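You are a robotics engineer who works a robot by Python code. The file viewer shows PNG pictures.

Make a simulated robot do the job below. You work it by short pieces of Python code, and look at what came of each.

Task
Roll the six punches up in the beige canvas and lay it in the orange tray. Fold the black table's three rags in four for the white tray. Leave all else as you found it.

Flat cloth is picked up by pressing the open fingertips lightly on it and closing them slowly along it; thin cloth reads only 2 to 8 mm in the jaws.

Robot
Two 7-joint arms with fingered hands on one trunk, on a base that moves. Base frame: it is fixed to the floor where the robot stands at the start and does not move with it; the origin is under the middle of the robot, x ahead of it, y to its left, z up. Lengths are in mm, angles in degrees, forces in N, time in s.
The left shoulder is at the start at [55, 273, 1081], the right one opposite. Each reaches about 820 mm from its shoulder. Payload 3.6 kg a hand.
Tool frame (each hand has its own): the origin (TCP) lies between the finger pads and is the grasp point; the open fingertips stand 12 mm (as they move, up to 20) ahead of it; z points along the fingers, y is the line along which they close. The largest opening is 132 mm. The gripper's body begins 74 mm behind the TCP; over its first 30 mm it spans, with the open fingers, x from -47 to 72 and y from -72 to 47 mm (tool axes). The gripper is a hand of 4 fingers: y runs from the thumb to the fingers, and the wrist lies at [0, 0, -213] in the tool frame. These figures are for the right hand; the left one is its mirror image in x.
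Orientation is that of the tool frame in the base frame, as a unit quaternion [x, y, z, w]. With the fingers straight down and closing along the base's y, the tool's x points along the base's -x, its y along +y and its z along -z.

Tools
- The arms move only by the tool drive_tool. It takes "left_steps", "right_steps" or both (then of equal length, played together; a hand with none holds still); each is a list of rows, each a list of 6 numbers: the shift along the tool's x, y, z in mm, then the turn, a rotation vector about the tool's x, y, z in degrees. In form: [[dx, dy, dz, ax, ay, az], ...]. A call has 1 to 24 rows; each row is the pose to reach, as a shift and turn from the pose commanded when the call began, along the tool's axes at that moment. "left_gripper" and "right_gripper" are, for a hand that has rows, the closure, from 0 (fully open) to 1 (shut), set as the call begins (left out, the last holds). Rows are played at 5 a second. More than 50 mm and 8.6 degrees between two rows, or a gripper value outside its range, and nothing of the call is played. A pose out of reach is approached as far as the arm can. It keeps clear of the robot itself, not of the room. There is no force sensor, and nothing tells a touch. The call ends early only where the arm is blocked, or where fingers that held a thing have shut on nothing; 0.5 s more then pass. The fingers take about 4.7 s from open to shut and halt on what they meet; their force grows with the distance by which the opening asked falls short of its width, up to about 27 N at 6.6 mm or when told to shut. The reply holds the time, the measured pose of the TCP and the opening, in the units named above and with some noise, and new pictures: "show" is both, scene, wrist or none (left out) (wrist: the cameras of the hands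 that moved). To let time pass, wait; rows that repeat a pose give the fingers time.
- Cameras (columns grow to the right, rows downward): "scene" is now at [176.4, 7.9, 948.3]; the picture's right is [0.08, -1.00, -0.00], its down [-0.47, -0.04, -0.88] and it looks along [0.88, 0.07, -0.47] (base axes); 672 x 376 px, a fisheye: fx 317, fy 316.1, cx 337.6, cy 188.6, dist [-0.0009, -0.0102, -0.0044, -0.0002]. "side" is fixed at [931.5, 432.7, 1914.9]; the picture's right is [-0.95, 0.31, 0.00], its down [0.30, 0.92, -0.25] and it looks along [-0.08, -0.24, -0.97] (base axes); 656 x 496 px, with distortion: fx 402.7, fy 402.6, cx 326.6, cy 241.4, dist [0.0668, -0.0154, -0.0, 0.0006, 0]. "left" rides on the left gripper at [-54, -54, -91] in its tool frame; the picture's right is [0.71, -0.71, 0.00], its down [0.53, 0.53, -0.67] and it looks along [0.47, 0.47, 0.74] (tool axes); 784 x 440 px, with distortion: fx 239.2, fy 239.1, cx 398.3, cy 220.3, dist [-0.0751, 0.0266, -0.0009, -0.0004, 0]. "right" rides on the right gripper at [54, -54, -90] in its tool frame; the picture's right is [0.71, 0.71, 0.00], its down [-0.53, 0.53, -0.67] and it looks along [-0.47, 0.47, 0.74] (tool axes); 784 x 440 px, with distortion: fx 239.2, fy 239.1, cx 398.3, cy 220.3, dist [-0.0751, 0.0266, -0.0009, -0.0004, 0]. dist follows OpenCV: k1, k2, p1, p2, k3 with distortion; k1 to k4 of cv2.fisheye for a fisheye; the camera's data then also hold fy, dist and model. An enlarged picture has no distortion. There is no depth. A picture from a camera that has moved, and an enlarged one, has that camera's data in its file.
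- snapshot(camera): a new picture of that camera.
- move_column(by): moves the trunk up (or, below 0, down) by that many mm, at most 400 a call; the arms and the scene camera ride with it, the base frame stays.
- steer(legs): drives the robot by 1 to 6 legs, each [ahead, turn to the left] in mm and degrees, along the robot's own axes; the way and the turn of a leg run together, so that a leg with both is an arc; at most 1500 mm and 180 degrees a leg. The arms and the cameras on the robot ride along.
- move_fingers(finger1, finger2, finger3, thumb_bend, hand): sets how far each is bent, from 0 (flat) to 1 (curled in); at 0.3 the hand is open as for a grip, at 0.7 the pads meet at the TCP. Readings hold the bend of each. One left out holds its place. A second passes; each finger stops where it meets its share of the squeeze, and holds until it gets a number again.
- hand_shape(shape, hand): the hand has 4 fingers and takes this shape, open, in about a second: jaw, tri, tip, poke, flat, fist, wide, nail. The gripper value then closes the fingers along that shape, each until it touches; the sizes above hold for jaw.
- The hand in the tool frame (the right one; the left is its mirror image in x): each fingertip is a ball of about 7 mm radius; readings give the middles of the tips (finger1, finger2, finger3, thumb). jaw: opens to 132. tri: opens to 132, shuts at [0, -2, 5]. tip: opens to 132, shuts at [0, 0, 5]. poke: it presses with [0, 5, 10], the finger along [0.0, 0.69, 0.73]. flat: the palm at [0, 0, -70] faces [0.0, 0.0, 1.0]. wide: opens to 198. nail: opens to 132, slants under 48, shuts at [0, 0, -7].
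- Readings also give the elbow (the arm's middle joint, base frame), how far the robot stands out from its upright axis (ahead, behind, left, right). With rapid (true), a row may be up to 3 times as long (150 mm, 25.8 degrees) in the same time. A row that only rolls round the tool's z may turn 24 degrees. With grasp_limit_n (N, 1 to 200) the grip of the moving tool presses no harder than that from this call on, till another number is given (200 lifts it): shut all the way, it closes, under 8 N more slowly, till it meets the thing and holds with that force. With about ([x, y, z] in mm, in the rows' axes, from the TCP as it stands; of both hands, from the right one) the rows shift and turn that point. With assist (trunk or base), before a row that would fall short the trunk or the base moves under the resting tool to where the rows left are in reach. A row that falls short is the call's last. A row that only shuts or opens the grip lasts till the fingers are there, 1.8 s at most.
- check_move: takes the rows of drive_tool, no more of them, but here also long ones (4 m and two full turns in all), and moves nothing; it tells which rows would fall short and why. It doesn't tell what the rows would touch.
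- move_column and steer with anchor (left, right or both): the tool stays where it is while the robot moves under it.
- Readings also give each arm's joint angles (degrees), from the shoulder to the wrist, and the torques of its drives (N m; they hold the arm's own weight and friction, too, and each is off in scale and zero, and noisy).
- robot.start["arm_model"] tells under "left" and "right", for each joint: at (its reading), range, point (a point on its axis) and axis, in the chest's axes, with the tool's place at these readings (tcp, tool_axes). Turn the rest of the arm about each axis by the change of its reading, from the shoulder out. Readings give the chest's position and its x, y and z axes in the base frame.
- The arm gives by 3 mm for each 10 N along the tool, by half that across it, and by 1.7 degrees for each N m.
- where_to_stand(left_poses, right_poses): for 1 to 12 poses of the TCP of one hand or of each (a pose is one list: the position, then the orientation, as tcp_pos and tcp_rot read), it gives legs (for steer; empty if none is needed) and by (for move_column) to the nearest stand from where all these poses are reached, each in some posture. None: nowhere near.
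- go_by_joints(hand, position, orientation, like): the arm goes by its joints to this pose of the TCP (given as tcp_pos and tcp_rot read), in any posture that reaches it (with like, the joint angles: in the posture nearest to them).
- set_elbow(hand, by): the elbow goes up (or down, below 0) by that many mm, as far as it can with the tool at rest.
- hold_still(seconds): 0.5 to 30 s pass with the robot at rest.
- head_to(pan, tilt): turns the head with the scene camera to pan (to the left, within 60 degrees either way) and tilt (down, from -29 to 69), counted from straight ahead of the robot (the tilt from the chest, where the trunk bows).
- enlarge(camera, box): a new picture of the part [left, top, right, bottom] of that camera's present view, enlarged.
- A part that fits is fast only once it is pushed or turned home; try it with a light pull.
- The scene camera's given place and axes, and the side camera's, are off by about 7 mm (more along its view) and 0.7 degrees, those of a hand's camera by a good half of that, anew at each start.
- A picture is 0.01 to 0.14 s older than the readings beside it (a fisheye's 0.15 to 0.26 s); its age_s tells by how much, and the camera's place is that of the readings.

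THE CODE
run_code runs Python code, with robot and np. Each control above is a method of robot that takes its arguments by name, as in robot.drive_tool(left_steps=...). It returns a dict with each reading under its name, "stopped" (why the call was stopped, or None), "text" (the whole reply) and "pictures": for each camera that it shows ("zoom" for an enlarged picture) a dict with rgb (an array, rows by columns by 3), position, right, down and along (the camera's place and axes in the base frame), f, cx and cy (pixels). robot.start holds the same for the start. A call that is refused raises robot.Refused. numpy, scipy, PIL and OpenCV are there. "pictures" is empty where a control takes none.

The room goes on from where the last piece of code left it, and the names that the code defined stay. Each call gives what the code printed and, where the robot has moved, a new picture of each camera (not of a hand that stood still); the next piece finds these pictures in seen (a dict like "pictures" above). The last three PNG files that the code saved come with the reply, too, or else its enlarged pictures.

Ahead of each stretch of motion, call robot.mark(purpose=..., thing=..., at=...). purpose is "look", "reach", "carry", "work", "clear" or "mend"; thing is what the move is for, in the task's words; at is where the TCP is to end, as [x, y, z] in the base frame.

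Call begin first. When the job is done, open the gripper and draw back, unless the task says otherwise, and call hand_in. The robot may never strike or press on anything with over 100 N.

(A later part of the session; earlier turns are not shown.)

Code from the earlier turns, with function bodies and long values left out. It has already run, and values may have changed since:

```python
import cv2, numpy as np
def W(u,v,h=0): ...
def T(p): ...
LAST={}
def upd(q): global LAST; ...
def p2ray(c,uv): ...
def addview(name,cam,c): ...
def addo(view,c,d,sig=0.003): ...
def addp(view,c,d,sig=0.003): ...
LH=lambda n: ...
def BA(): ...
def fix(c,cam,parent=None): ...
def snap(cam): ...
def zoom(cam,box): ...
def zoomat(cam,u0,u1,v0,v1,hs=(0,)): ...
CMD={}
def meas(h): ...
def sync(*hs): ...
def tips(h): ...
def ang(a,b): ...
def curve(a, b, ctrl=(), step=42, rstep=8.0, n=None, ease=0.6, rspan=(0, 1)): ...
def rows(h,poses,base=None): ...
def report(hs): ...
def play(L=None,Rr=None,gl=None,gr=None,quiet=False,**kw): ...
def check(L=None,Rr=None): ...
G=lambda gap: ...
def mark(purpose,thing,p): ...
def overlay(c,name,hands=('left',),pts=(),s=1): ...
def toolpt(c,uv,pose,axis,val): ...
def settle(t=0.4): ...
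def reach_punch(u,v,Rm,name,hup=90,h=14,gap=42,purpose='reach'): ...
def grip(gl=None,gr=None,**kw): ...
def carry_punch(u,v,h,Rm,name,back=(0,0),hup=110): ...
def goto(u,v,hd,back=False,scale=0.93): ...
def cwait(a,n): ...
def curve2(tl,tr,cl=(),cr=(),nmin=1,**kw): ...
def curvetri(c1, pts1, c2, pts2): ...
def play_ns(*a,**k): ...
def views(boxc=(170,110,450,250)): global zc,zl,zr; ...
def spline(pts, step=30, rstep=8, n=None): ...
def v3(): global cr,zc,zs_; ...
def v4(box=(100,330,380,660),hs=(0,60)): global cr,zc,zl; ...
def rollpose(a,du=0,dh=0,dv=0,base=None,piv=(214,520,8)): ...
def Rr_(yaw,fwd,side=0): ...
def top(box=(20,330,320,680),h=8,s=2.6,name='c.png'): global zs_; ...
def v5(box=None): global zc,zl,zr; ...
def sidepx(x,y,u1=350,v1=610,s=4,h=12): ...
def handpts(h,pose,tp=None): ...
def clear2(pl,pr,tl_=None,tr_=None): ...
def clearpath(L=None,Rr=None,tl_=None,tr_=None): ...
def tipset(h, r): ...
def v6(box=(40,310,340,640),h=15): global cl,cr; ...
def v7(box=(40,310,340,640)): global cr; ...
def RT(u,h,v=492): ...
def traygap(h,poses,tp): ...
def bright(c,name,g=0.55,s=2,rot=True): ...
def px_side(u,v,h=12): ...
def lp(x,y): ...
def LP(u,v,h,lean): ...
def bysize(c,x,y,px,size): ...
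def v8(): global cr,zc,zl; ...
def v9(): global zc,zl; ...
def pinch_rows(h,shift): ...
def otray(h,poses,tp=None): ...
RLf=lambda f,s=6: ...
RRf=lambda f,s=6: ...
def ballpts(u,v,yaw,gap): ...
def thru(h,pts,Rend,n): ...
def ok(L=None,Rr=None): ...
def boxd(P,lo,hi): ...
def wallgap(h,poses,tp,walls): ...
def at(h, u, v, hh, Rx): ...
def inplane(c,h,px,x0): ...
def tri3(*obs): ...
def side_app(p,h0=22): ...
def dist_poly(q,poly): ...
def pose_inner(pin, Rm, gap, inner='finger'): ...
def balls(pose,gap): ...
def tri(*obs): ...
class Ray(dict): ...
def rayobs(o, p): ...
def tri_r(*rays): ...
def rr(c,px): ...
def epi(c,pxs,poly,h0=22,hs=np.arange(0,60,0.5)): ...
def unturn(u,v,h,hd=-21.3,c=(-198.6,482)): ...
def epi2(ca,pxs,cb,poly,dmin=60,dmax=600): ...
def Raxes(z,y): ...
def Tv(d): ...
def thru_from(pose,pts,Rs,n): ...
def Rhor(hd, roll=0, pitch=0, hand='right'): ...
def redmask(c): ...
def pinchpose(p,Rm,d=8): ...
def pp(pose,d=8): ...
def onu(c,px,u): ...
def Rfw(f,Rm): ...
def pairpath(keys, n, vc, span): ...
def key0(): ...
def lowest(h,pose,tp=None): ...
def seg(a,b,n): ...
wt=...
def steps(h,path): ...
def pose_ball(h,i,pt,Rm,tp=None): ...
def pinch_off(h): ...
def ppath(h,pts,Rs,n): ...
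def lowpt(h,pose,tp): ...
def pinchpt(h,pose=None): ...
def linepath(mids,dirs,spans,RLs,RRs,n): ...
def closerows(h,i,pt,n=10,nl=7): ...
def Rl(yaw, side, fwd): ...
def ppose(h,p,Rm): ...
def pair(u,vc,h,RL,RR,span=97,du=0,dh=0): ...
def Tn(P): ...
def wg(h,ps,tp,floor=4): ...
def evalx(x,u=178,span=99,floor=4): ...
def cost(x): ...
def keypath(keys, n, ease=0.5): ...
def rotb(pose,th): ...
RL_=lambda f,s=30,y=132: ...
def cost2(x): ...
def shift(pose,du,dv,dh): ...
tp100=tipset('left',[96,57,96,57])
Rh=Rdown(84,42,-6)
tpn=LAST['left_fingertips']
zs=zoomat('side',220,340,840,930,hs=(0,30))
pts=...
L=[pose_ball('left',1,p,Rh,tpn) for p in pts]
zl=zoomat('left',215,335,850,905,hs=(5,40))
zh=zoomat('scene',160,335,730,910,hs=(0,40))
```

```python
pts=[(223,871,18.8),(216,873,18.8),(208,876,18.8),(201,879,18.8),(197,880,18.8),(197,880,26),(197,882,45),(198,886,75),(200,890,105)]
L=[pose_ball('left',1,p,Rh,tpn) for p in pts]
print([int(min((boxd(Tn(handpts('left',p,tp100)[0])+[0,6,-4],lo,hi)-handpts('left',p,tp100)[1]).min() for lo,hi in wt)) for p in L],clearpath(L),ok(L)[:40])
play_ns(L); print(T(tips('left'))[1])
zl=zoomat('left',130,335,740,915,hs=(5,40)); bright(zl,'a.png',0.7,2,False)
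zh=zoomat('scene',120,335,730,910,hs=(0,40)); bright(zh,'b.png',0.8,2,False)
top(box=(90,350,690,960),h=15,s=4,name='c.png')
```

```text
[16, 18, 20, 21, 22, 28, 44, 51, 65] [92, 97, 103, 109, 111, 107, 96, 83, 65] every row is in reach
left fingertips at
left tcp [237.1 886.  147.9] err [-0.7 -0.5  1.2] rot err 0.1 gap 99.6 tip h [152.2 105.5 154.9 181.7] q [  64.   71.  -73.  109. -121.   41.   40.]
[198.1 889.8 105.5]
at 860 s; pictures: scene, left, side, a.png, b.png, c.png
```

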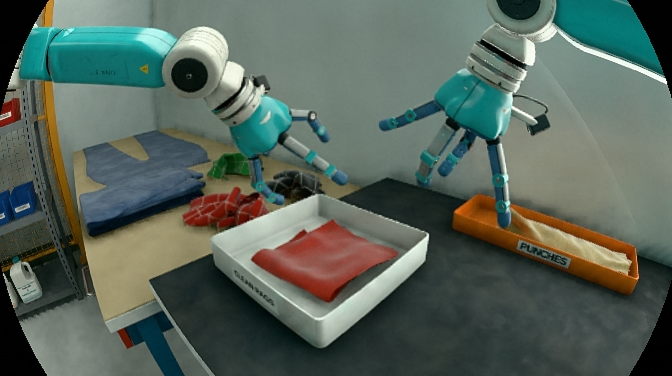

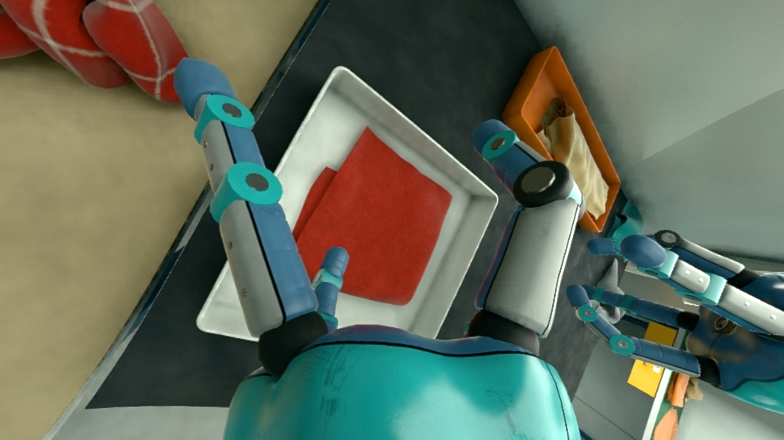

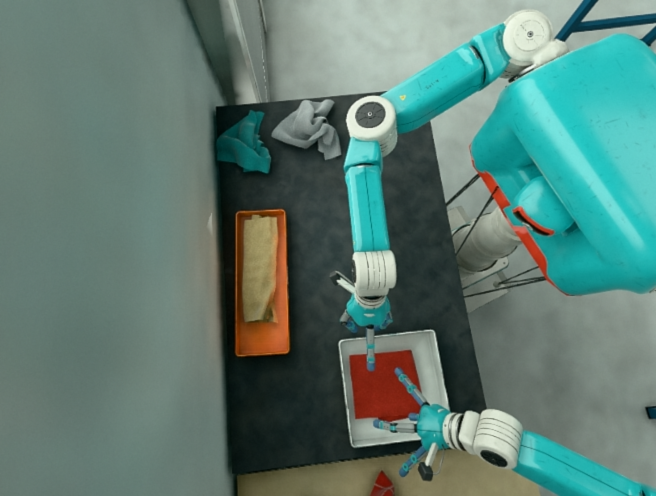

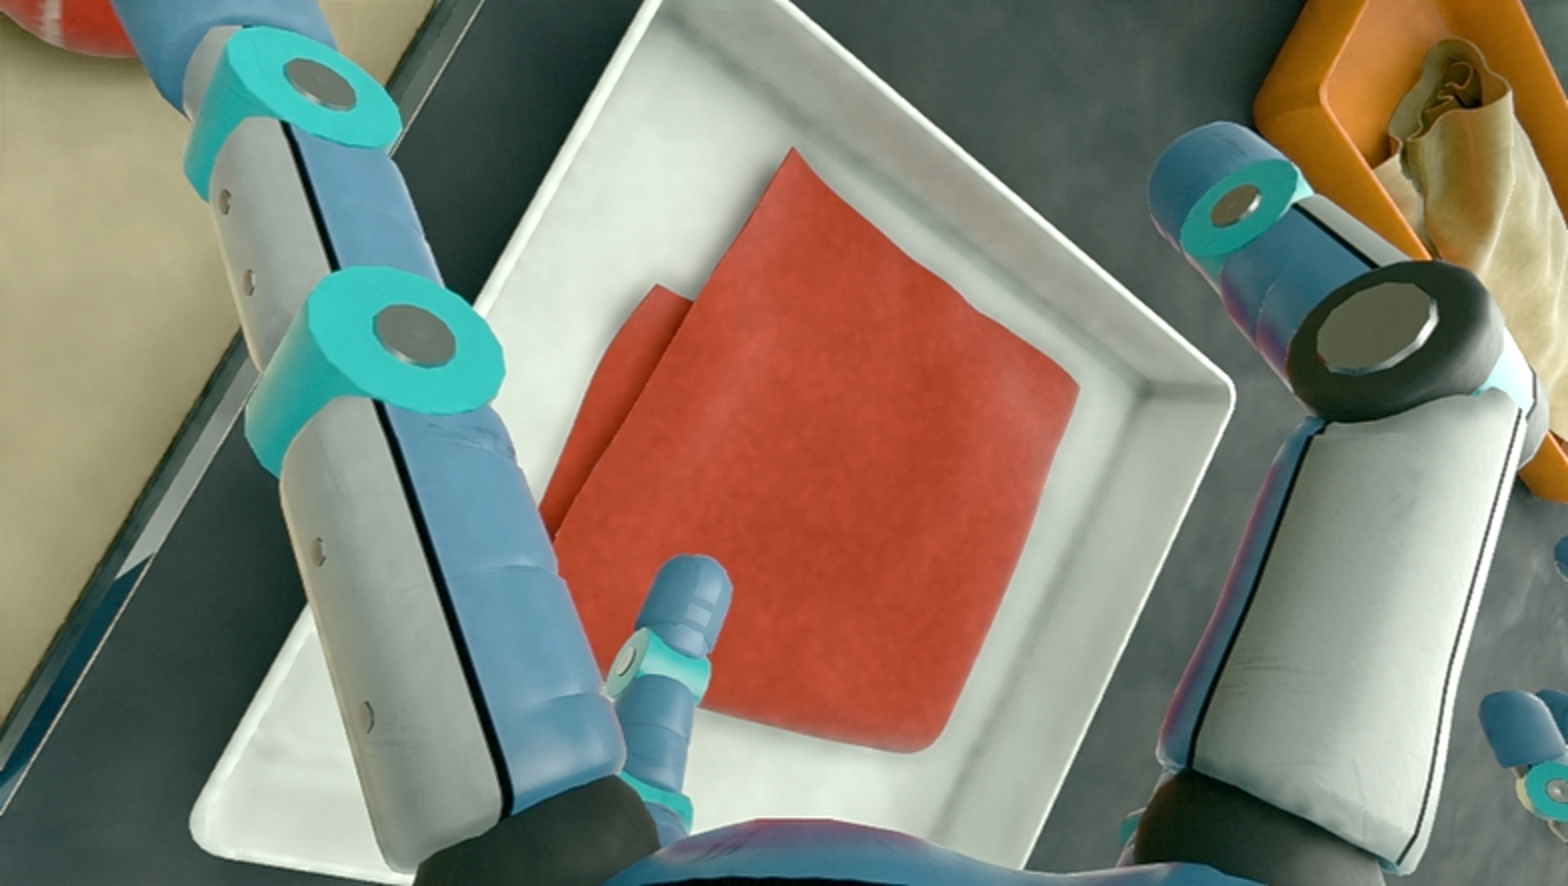

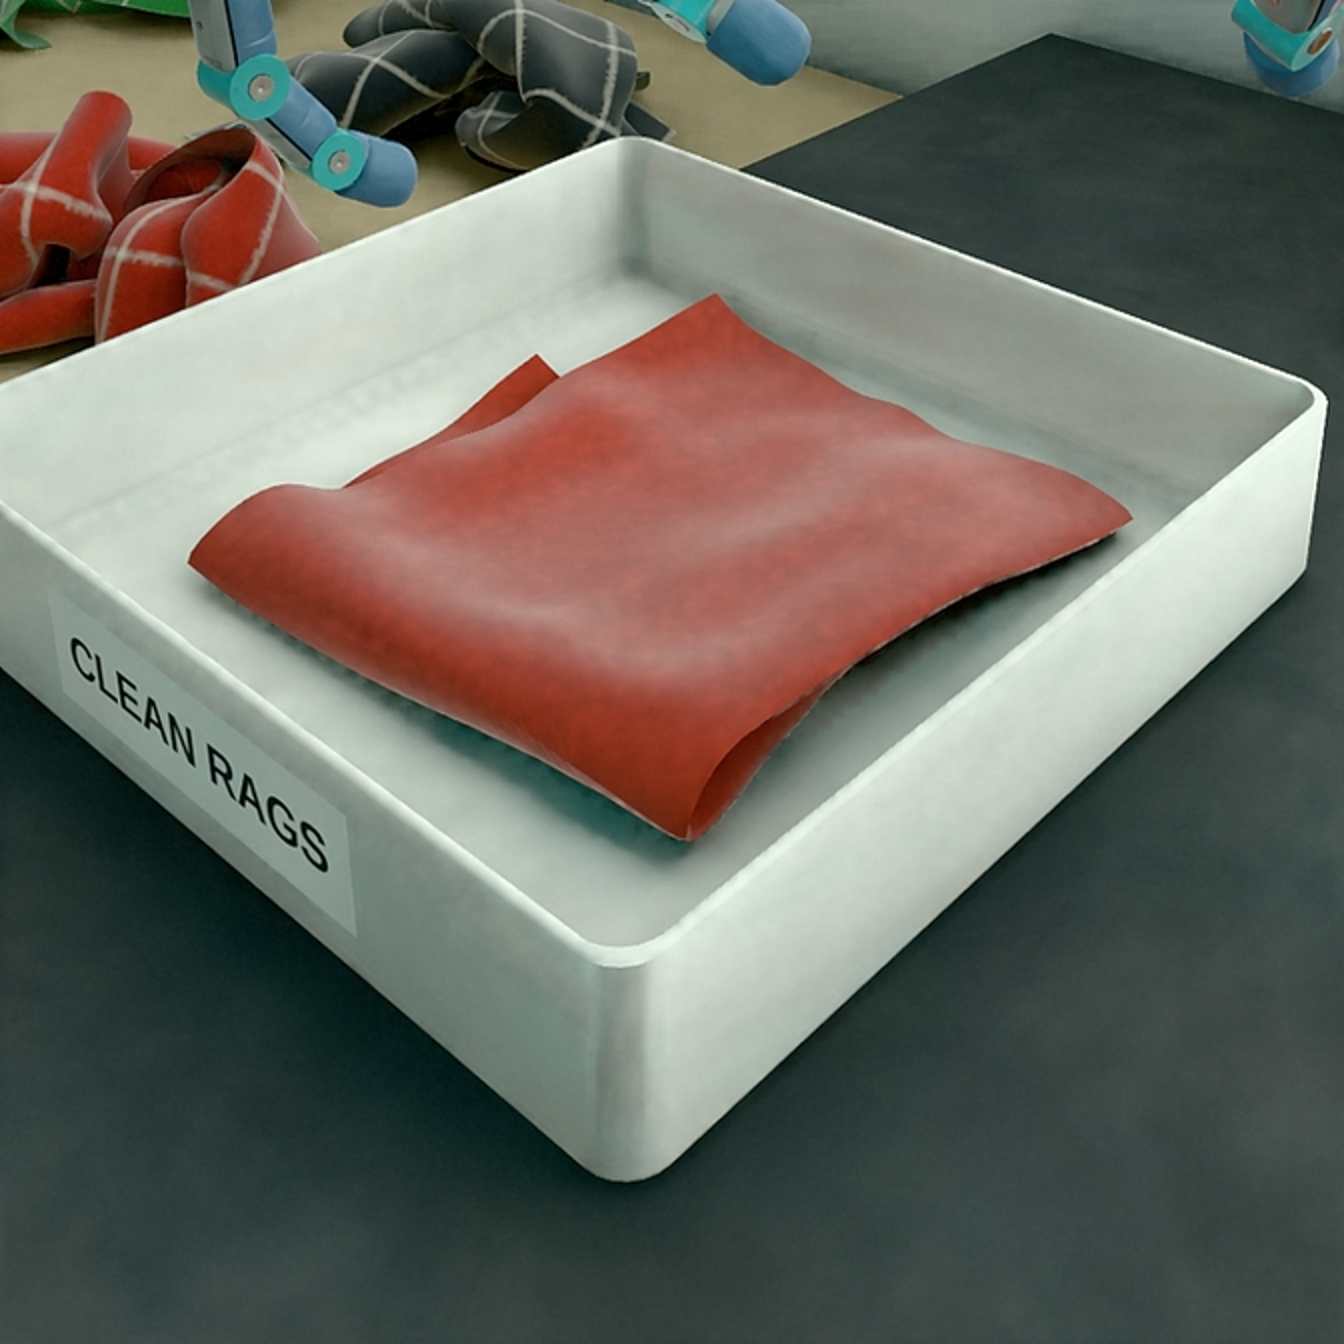

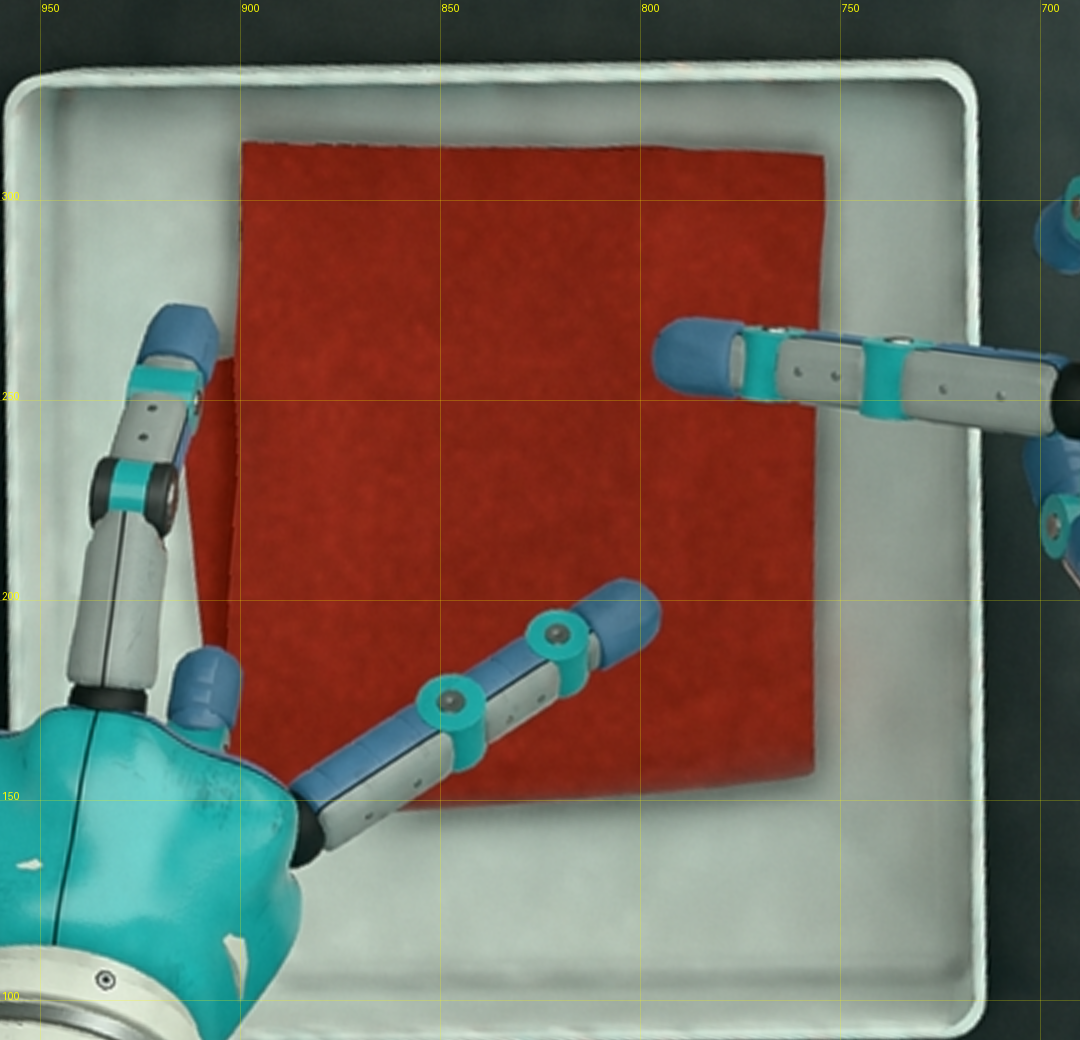

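```python
import linecache,re
ks=sorted([k for k in linecache.cache if re.match(r'code\d+$',k)],key=lambda k:int(k[4:]))
print(len(ks),ks[0],ks[-1])
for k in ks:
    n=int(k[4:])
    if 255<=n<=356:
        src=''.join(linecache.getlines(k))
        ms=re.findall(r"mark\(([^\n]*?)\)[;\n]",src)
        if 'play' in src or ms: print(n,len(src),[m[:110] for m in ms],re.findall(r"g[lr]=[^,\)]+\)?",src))
```

```text
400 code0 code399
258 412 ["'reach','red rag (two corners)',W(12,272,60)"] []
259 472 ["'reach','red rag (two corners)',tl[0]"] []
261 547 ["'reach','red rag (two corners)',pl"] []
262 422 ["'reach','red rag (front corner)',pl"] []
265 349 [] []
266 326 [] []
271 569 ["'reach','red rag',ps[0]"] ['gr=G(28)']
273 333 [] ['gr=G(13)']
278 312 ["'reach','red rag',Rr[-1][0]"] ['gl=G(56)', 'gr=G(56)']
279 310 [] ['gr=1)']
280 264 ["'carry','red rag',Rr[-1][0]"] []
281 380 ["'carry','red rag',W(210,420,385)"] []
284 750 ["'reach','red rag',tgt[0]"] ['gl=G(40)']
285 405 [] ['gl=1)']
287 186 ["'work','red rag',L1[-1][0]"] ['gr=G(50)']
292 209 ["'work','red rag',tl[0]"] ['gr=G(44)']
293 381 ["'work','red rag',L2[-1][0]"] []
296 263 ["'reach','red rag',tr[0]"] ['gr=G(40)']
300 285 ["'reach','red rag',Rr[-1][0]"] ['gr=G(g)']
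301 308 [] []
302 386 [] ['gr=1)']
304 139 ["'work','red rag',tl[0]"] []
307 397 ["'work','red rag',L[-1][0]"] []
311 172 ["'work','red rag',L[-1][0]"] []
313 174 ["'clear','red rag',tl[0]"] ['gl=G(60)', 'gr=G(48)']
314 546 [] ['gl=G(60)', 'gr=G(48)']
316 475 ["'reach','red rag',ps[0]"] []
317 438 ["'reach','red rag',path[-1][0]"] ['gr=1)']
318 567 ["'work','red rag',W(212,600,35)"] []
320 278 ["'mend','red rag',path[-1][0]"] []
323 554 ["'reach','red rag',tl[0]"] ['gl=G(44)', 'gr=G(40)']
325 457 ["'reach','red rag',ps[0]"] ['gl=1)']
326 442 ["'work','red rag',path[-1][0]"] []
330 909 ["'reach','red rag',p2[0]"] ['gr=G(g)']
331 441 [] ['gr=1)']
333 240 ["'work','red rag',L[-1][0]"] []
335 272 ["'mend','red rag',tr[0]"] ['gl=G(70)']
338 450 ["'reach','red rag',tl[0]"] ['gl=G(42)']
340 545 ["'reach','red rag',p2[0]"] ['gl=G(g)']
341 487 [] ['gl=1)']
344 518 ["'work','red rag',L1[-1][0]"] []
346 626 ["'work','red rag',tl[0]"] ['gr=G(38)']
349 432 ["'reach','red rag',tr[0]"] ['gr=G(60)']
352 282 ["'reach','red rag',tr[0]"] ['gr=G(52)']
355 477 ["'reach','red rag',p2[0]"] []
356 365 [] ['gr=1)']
at 860 s; pictures: none, as the robot has not moved
```

```python
print(LAST['trunk travel left (down, up)'],LAST['chest position'],T(LAST['chest position']))
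top(box=(240,480,0,240),h=15,s=4.5,name='a.png')
top(box=(440,630,30,260),h=15,s=4.8,name='b.png')
```

```text
[-494.0, 182.0] [325.7, 288.4, 1217.4] [-190.4  450.8  371.4]
at 860 s; pictures: a.png, b.png
```

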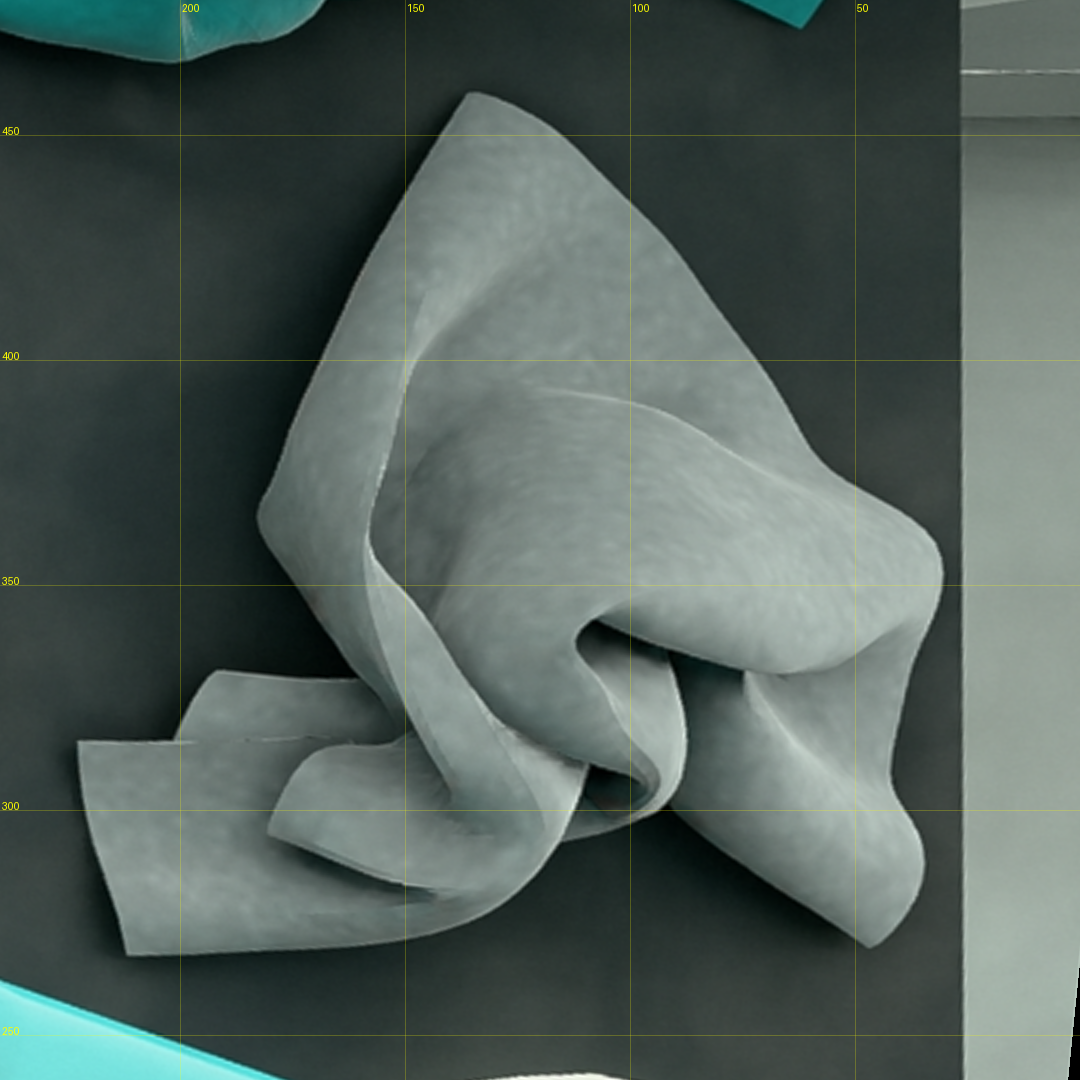

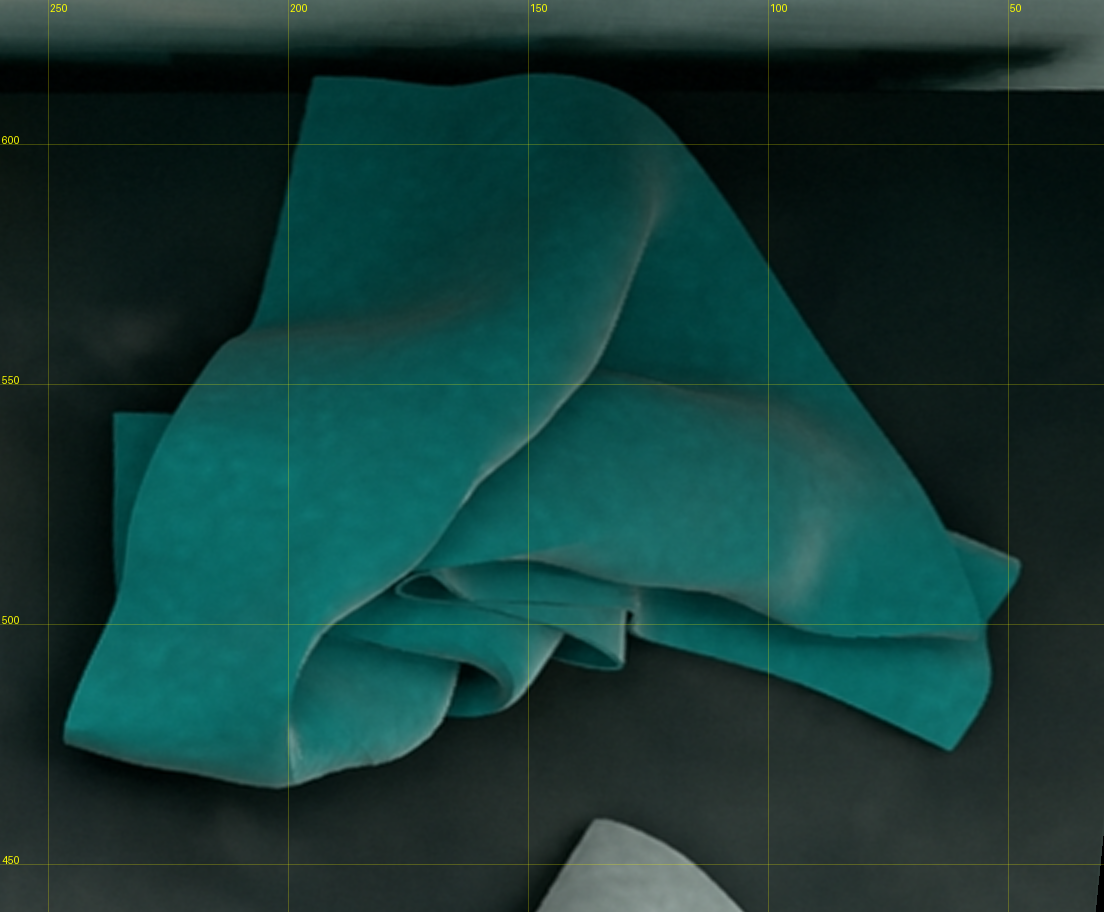

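```python
mark('look','grey rag',CMD['right'][0])
q=upd(robot.head_to(pan=-52,tilt=25)); sync('left','right')
zh=zoomat('scene',250,470,20,240,hs=(0,50)); bright(zh,'a.png',0.9,2,False)
zs=zoomat('side',250,360,120,240,hs=(0,40)); bright(zs,'b.png',0.9,2,False)
print(T(zh['position']))
```

```text
[-29.9 427.6 276.8]
at 862 s; pictures: scene, side, a.png, b.png
```

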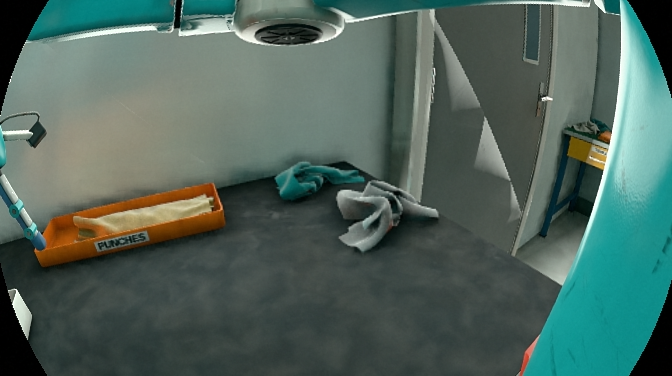

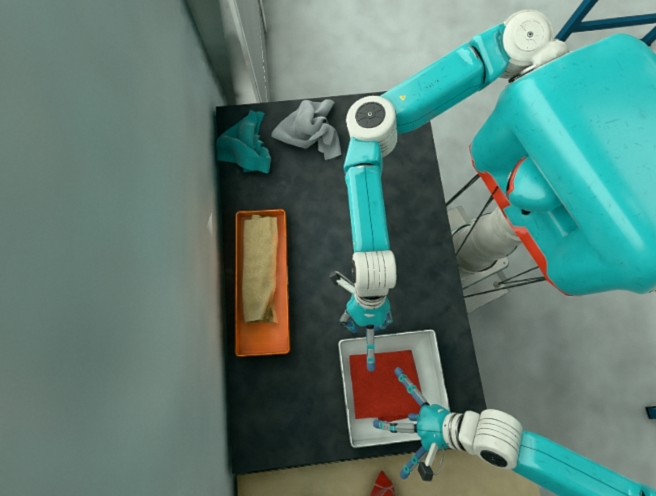

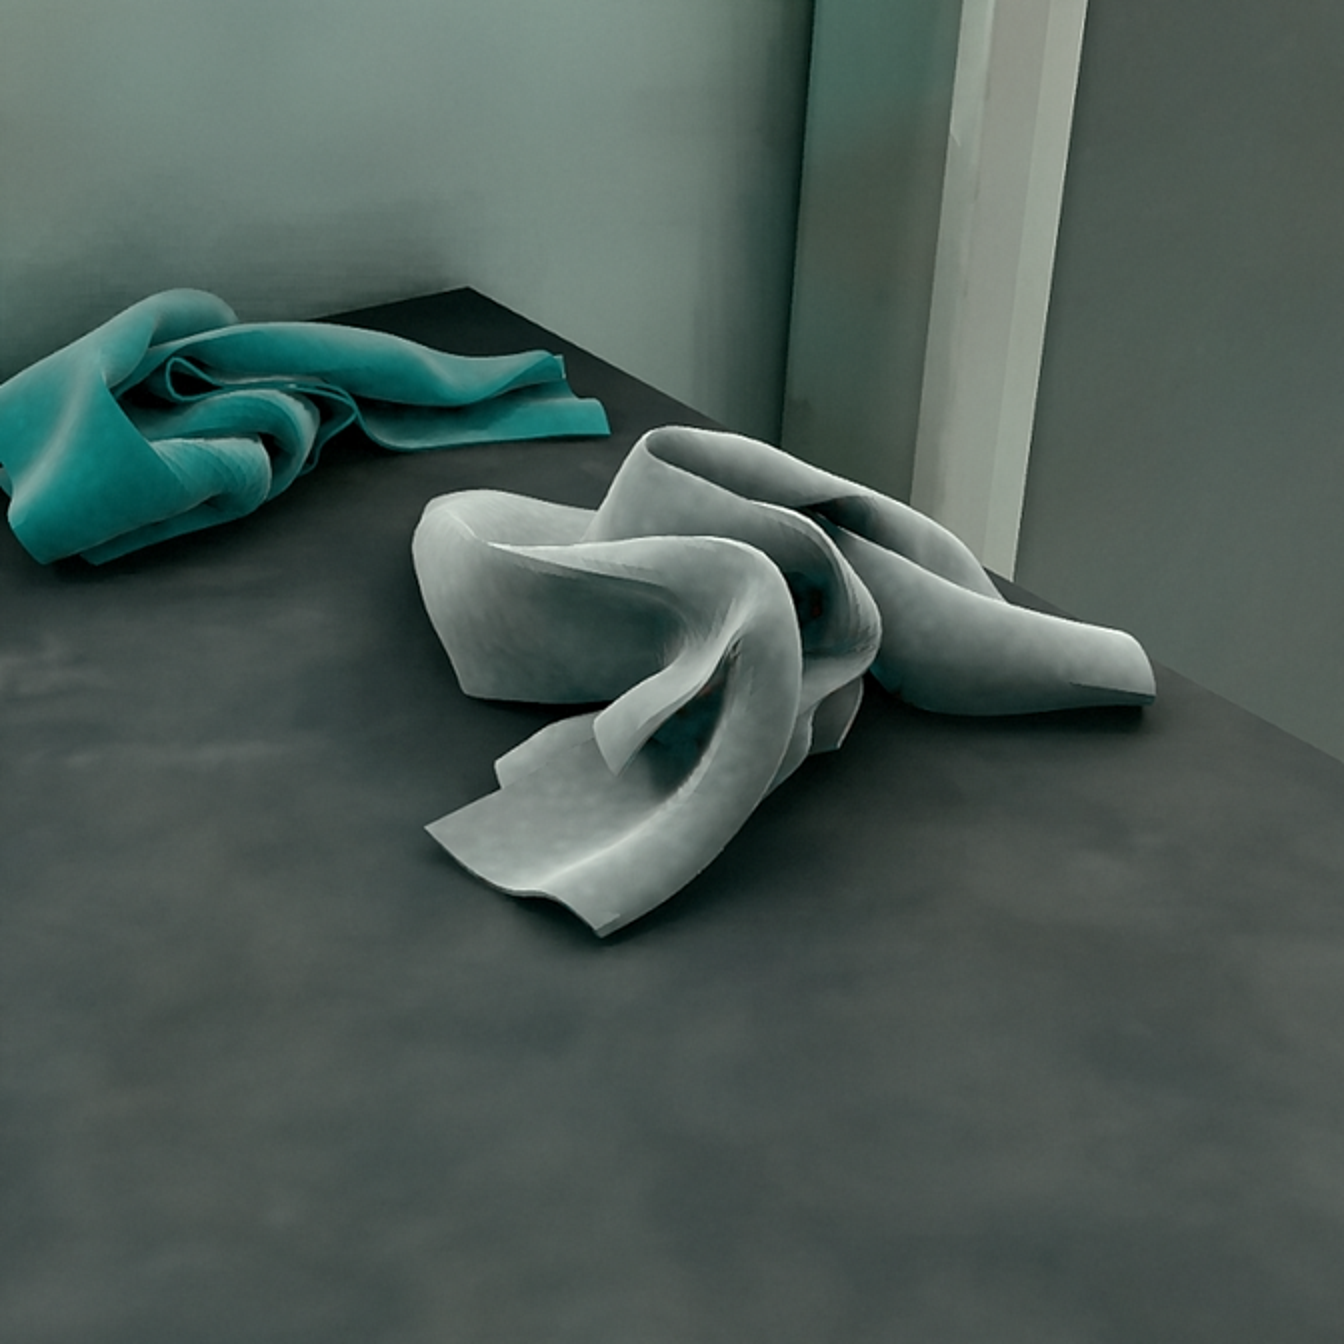

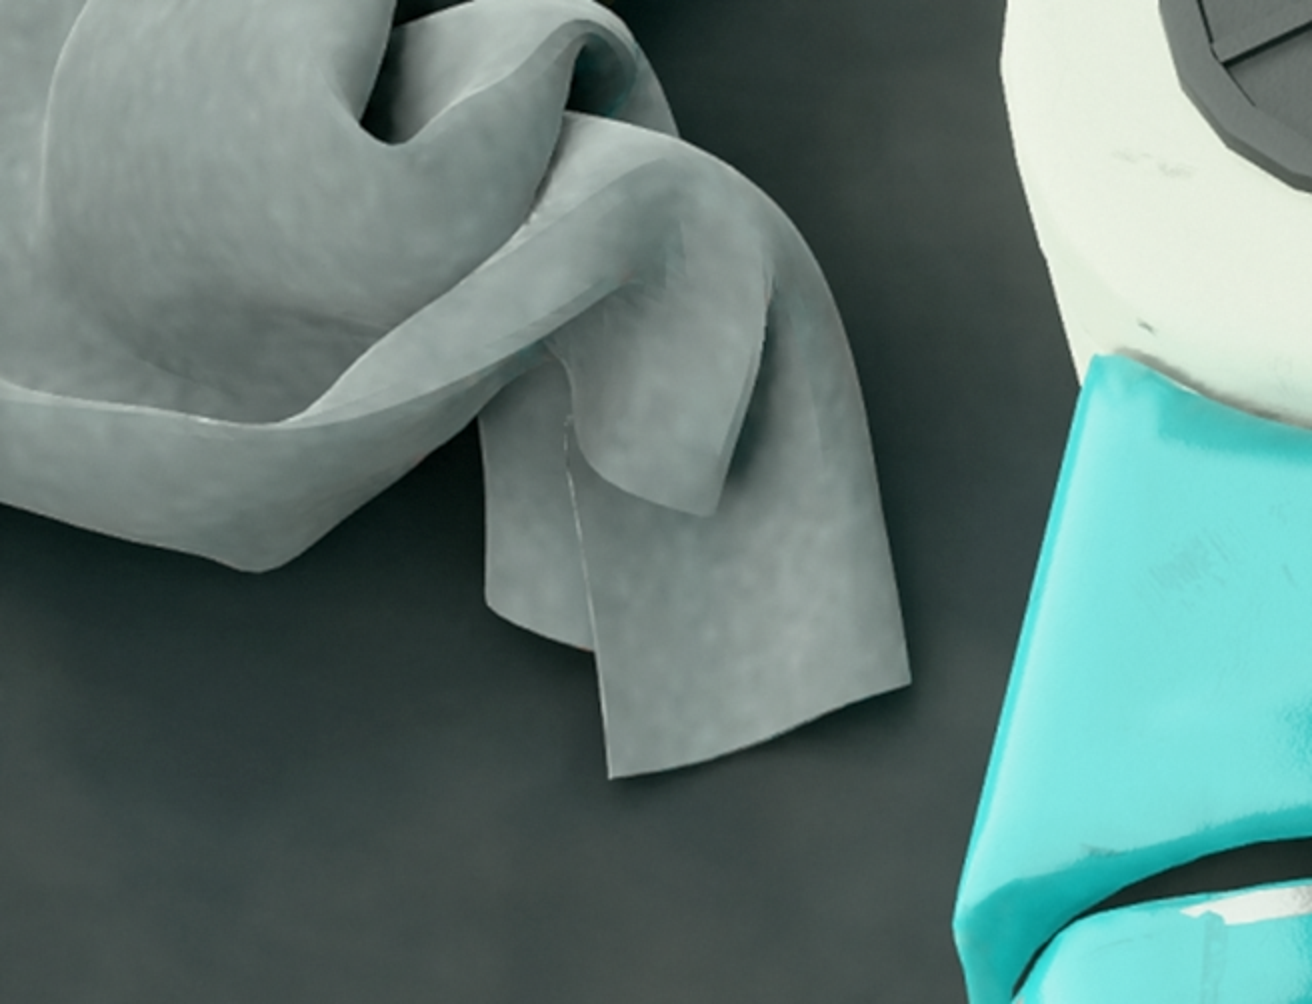

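```python
def tri2(ca,pa,cb,pb,sa=2,sb=2): return tri_r(rr(ca,(pa[0]/sa,pa[1]/sa)),rr(cb,(pb[0]/sb,pb[1]/sb)))
for nm,a_,b_ in (('A',(425,828),(610,778)),('B',(602,937),(912,683)),('C',(615,775),(713,516)),('D',(495,765),(487,602)),('C2',(595,722),(585,462))): print(nm,tri2(zh,a_,zs,b_))
zh2=zoomat('scene',260,340,130,230,hs=(0,50)); bright(zh2,'a.png',0.9,2,False)
zh3=zoomat('scene',470,610,50,250,hs=(0,50)); bright(zh3,'b.png',0.7,2,False)
```

```text
A (array([314.3, 216.2,   4.7]), [1.6, 1.6])
B (array([265.8, 203.9,   2.1]), [1.6, 1.6])
C (array([294.5, 180.4,  17.3]), [1.5, 1.5])
D (array([330.5, 185.7,   3.1]), [0.1, 0.1])
C2 (array([313.6, 171. ,  18.3]), [0.4, 0.4])
at 862 s; pictures: a.png, b.png
```

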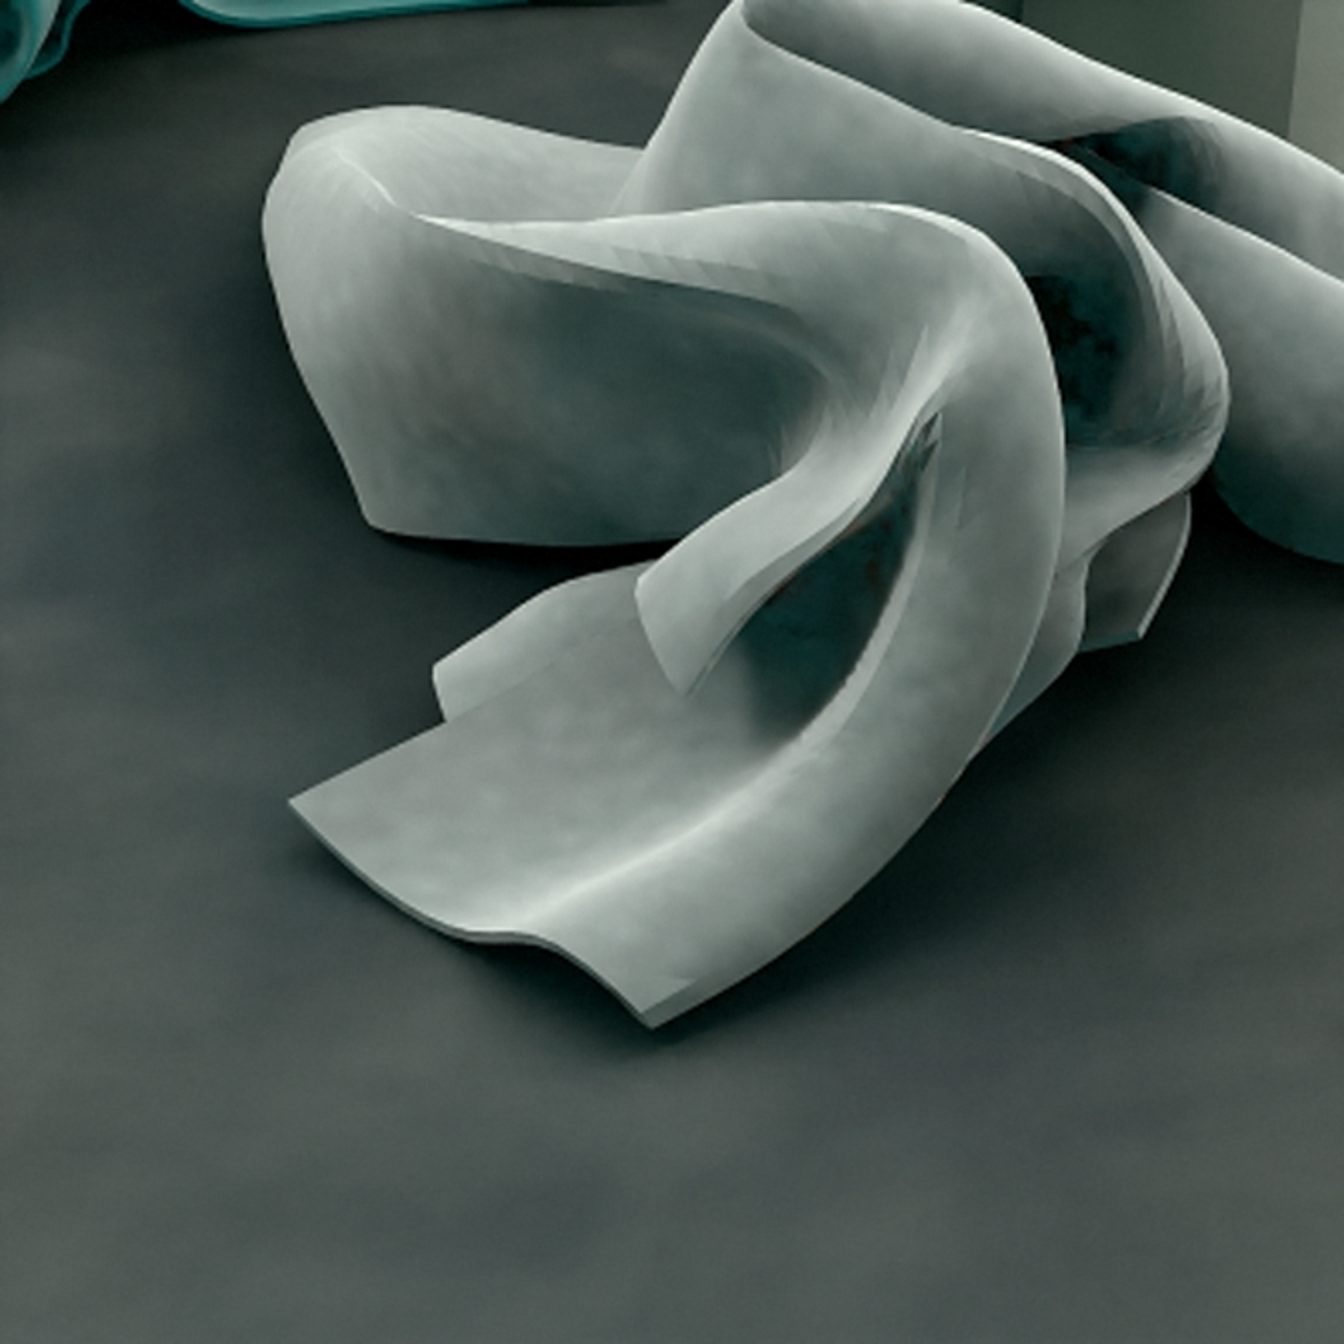

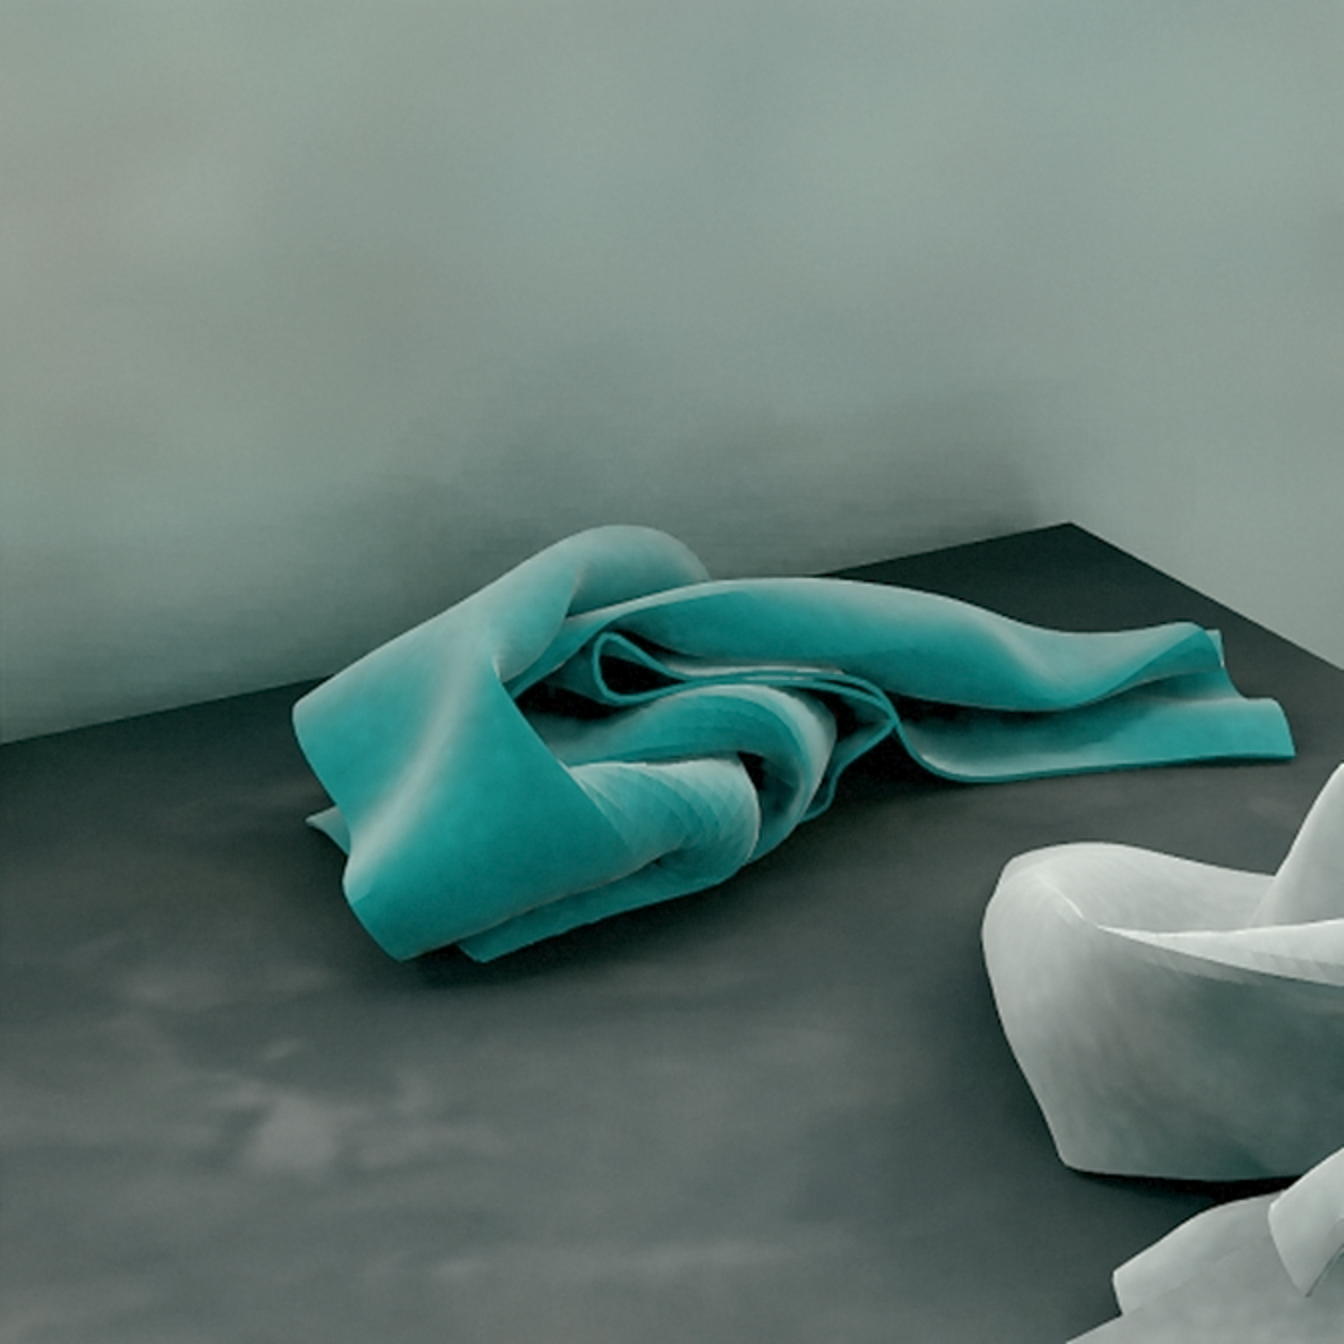

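```python
Rq=Rl(100,-6,-2.5); tp40=tipset('right',[96,27,96,27])
tgt=pose_ball('right',3,(328,211,50),Rq,tp40)
Rr=curve(CMD['right'],tgt,ctrl=[W(300,420,175),W(305,215,140)],step=45)
print(len(Rr),steps('right',Rr),ok(None,Rr)[:60],lowest('right',tgt,tp40))
mark('reach','grey rag',pose_ball('right',3,(328,211,9),Rq,tp40)[0])
play_ns(None,Rr,gr=G(40)); print(T(tips('right')))
zr=zoomat('right',255,340,165,230,hs=(0,40)); bright(zr,'a.png',0.9,2,False)
zh=zoomat('scene',250,350,130,240,hs=(0,60)); bright(zh,'b.png',0.9,2,False)
```

```text
14 (np.float64(41.9), np.float64(2.7)) every row is in reach
right fingertips at the last pose, as  [76. 53. 58. 50.]
right tcp [301.9 207.6  58.6] err [0.2 0.6 0.9] rot err 0.3 gap 40.8 tip h [77.1 54.6 53.1 51.6] q [  53.   78.  -68.  111.   81.  -80. -124.]
[[319.6 114.8  77.1]
 [276.8 203.   54.6]
 [286.5 296.6  53.1]
 [328.7 211.6  51.6]]
at 866 s; pictures: scene, right, side, a.png, b.png
```

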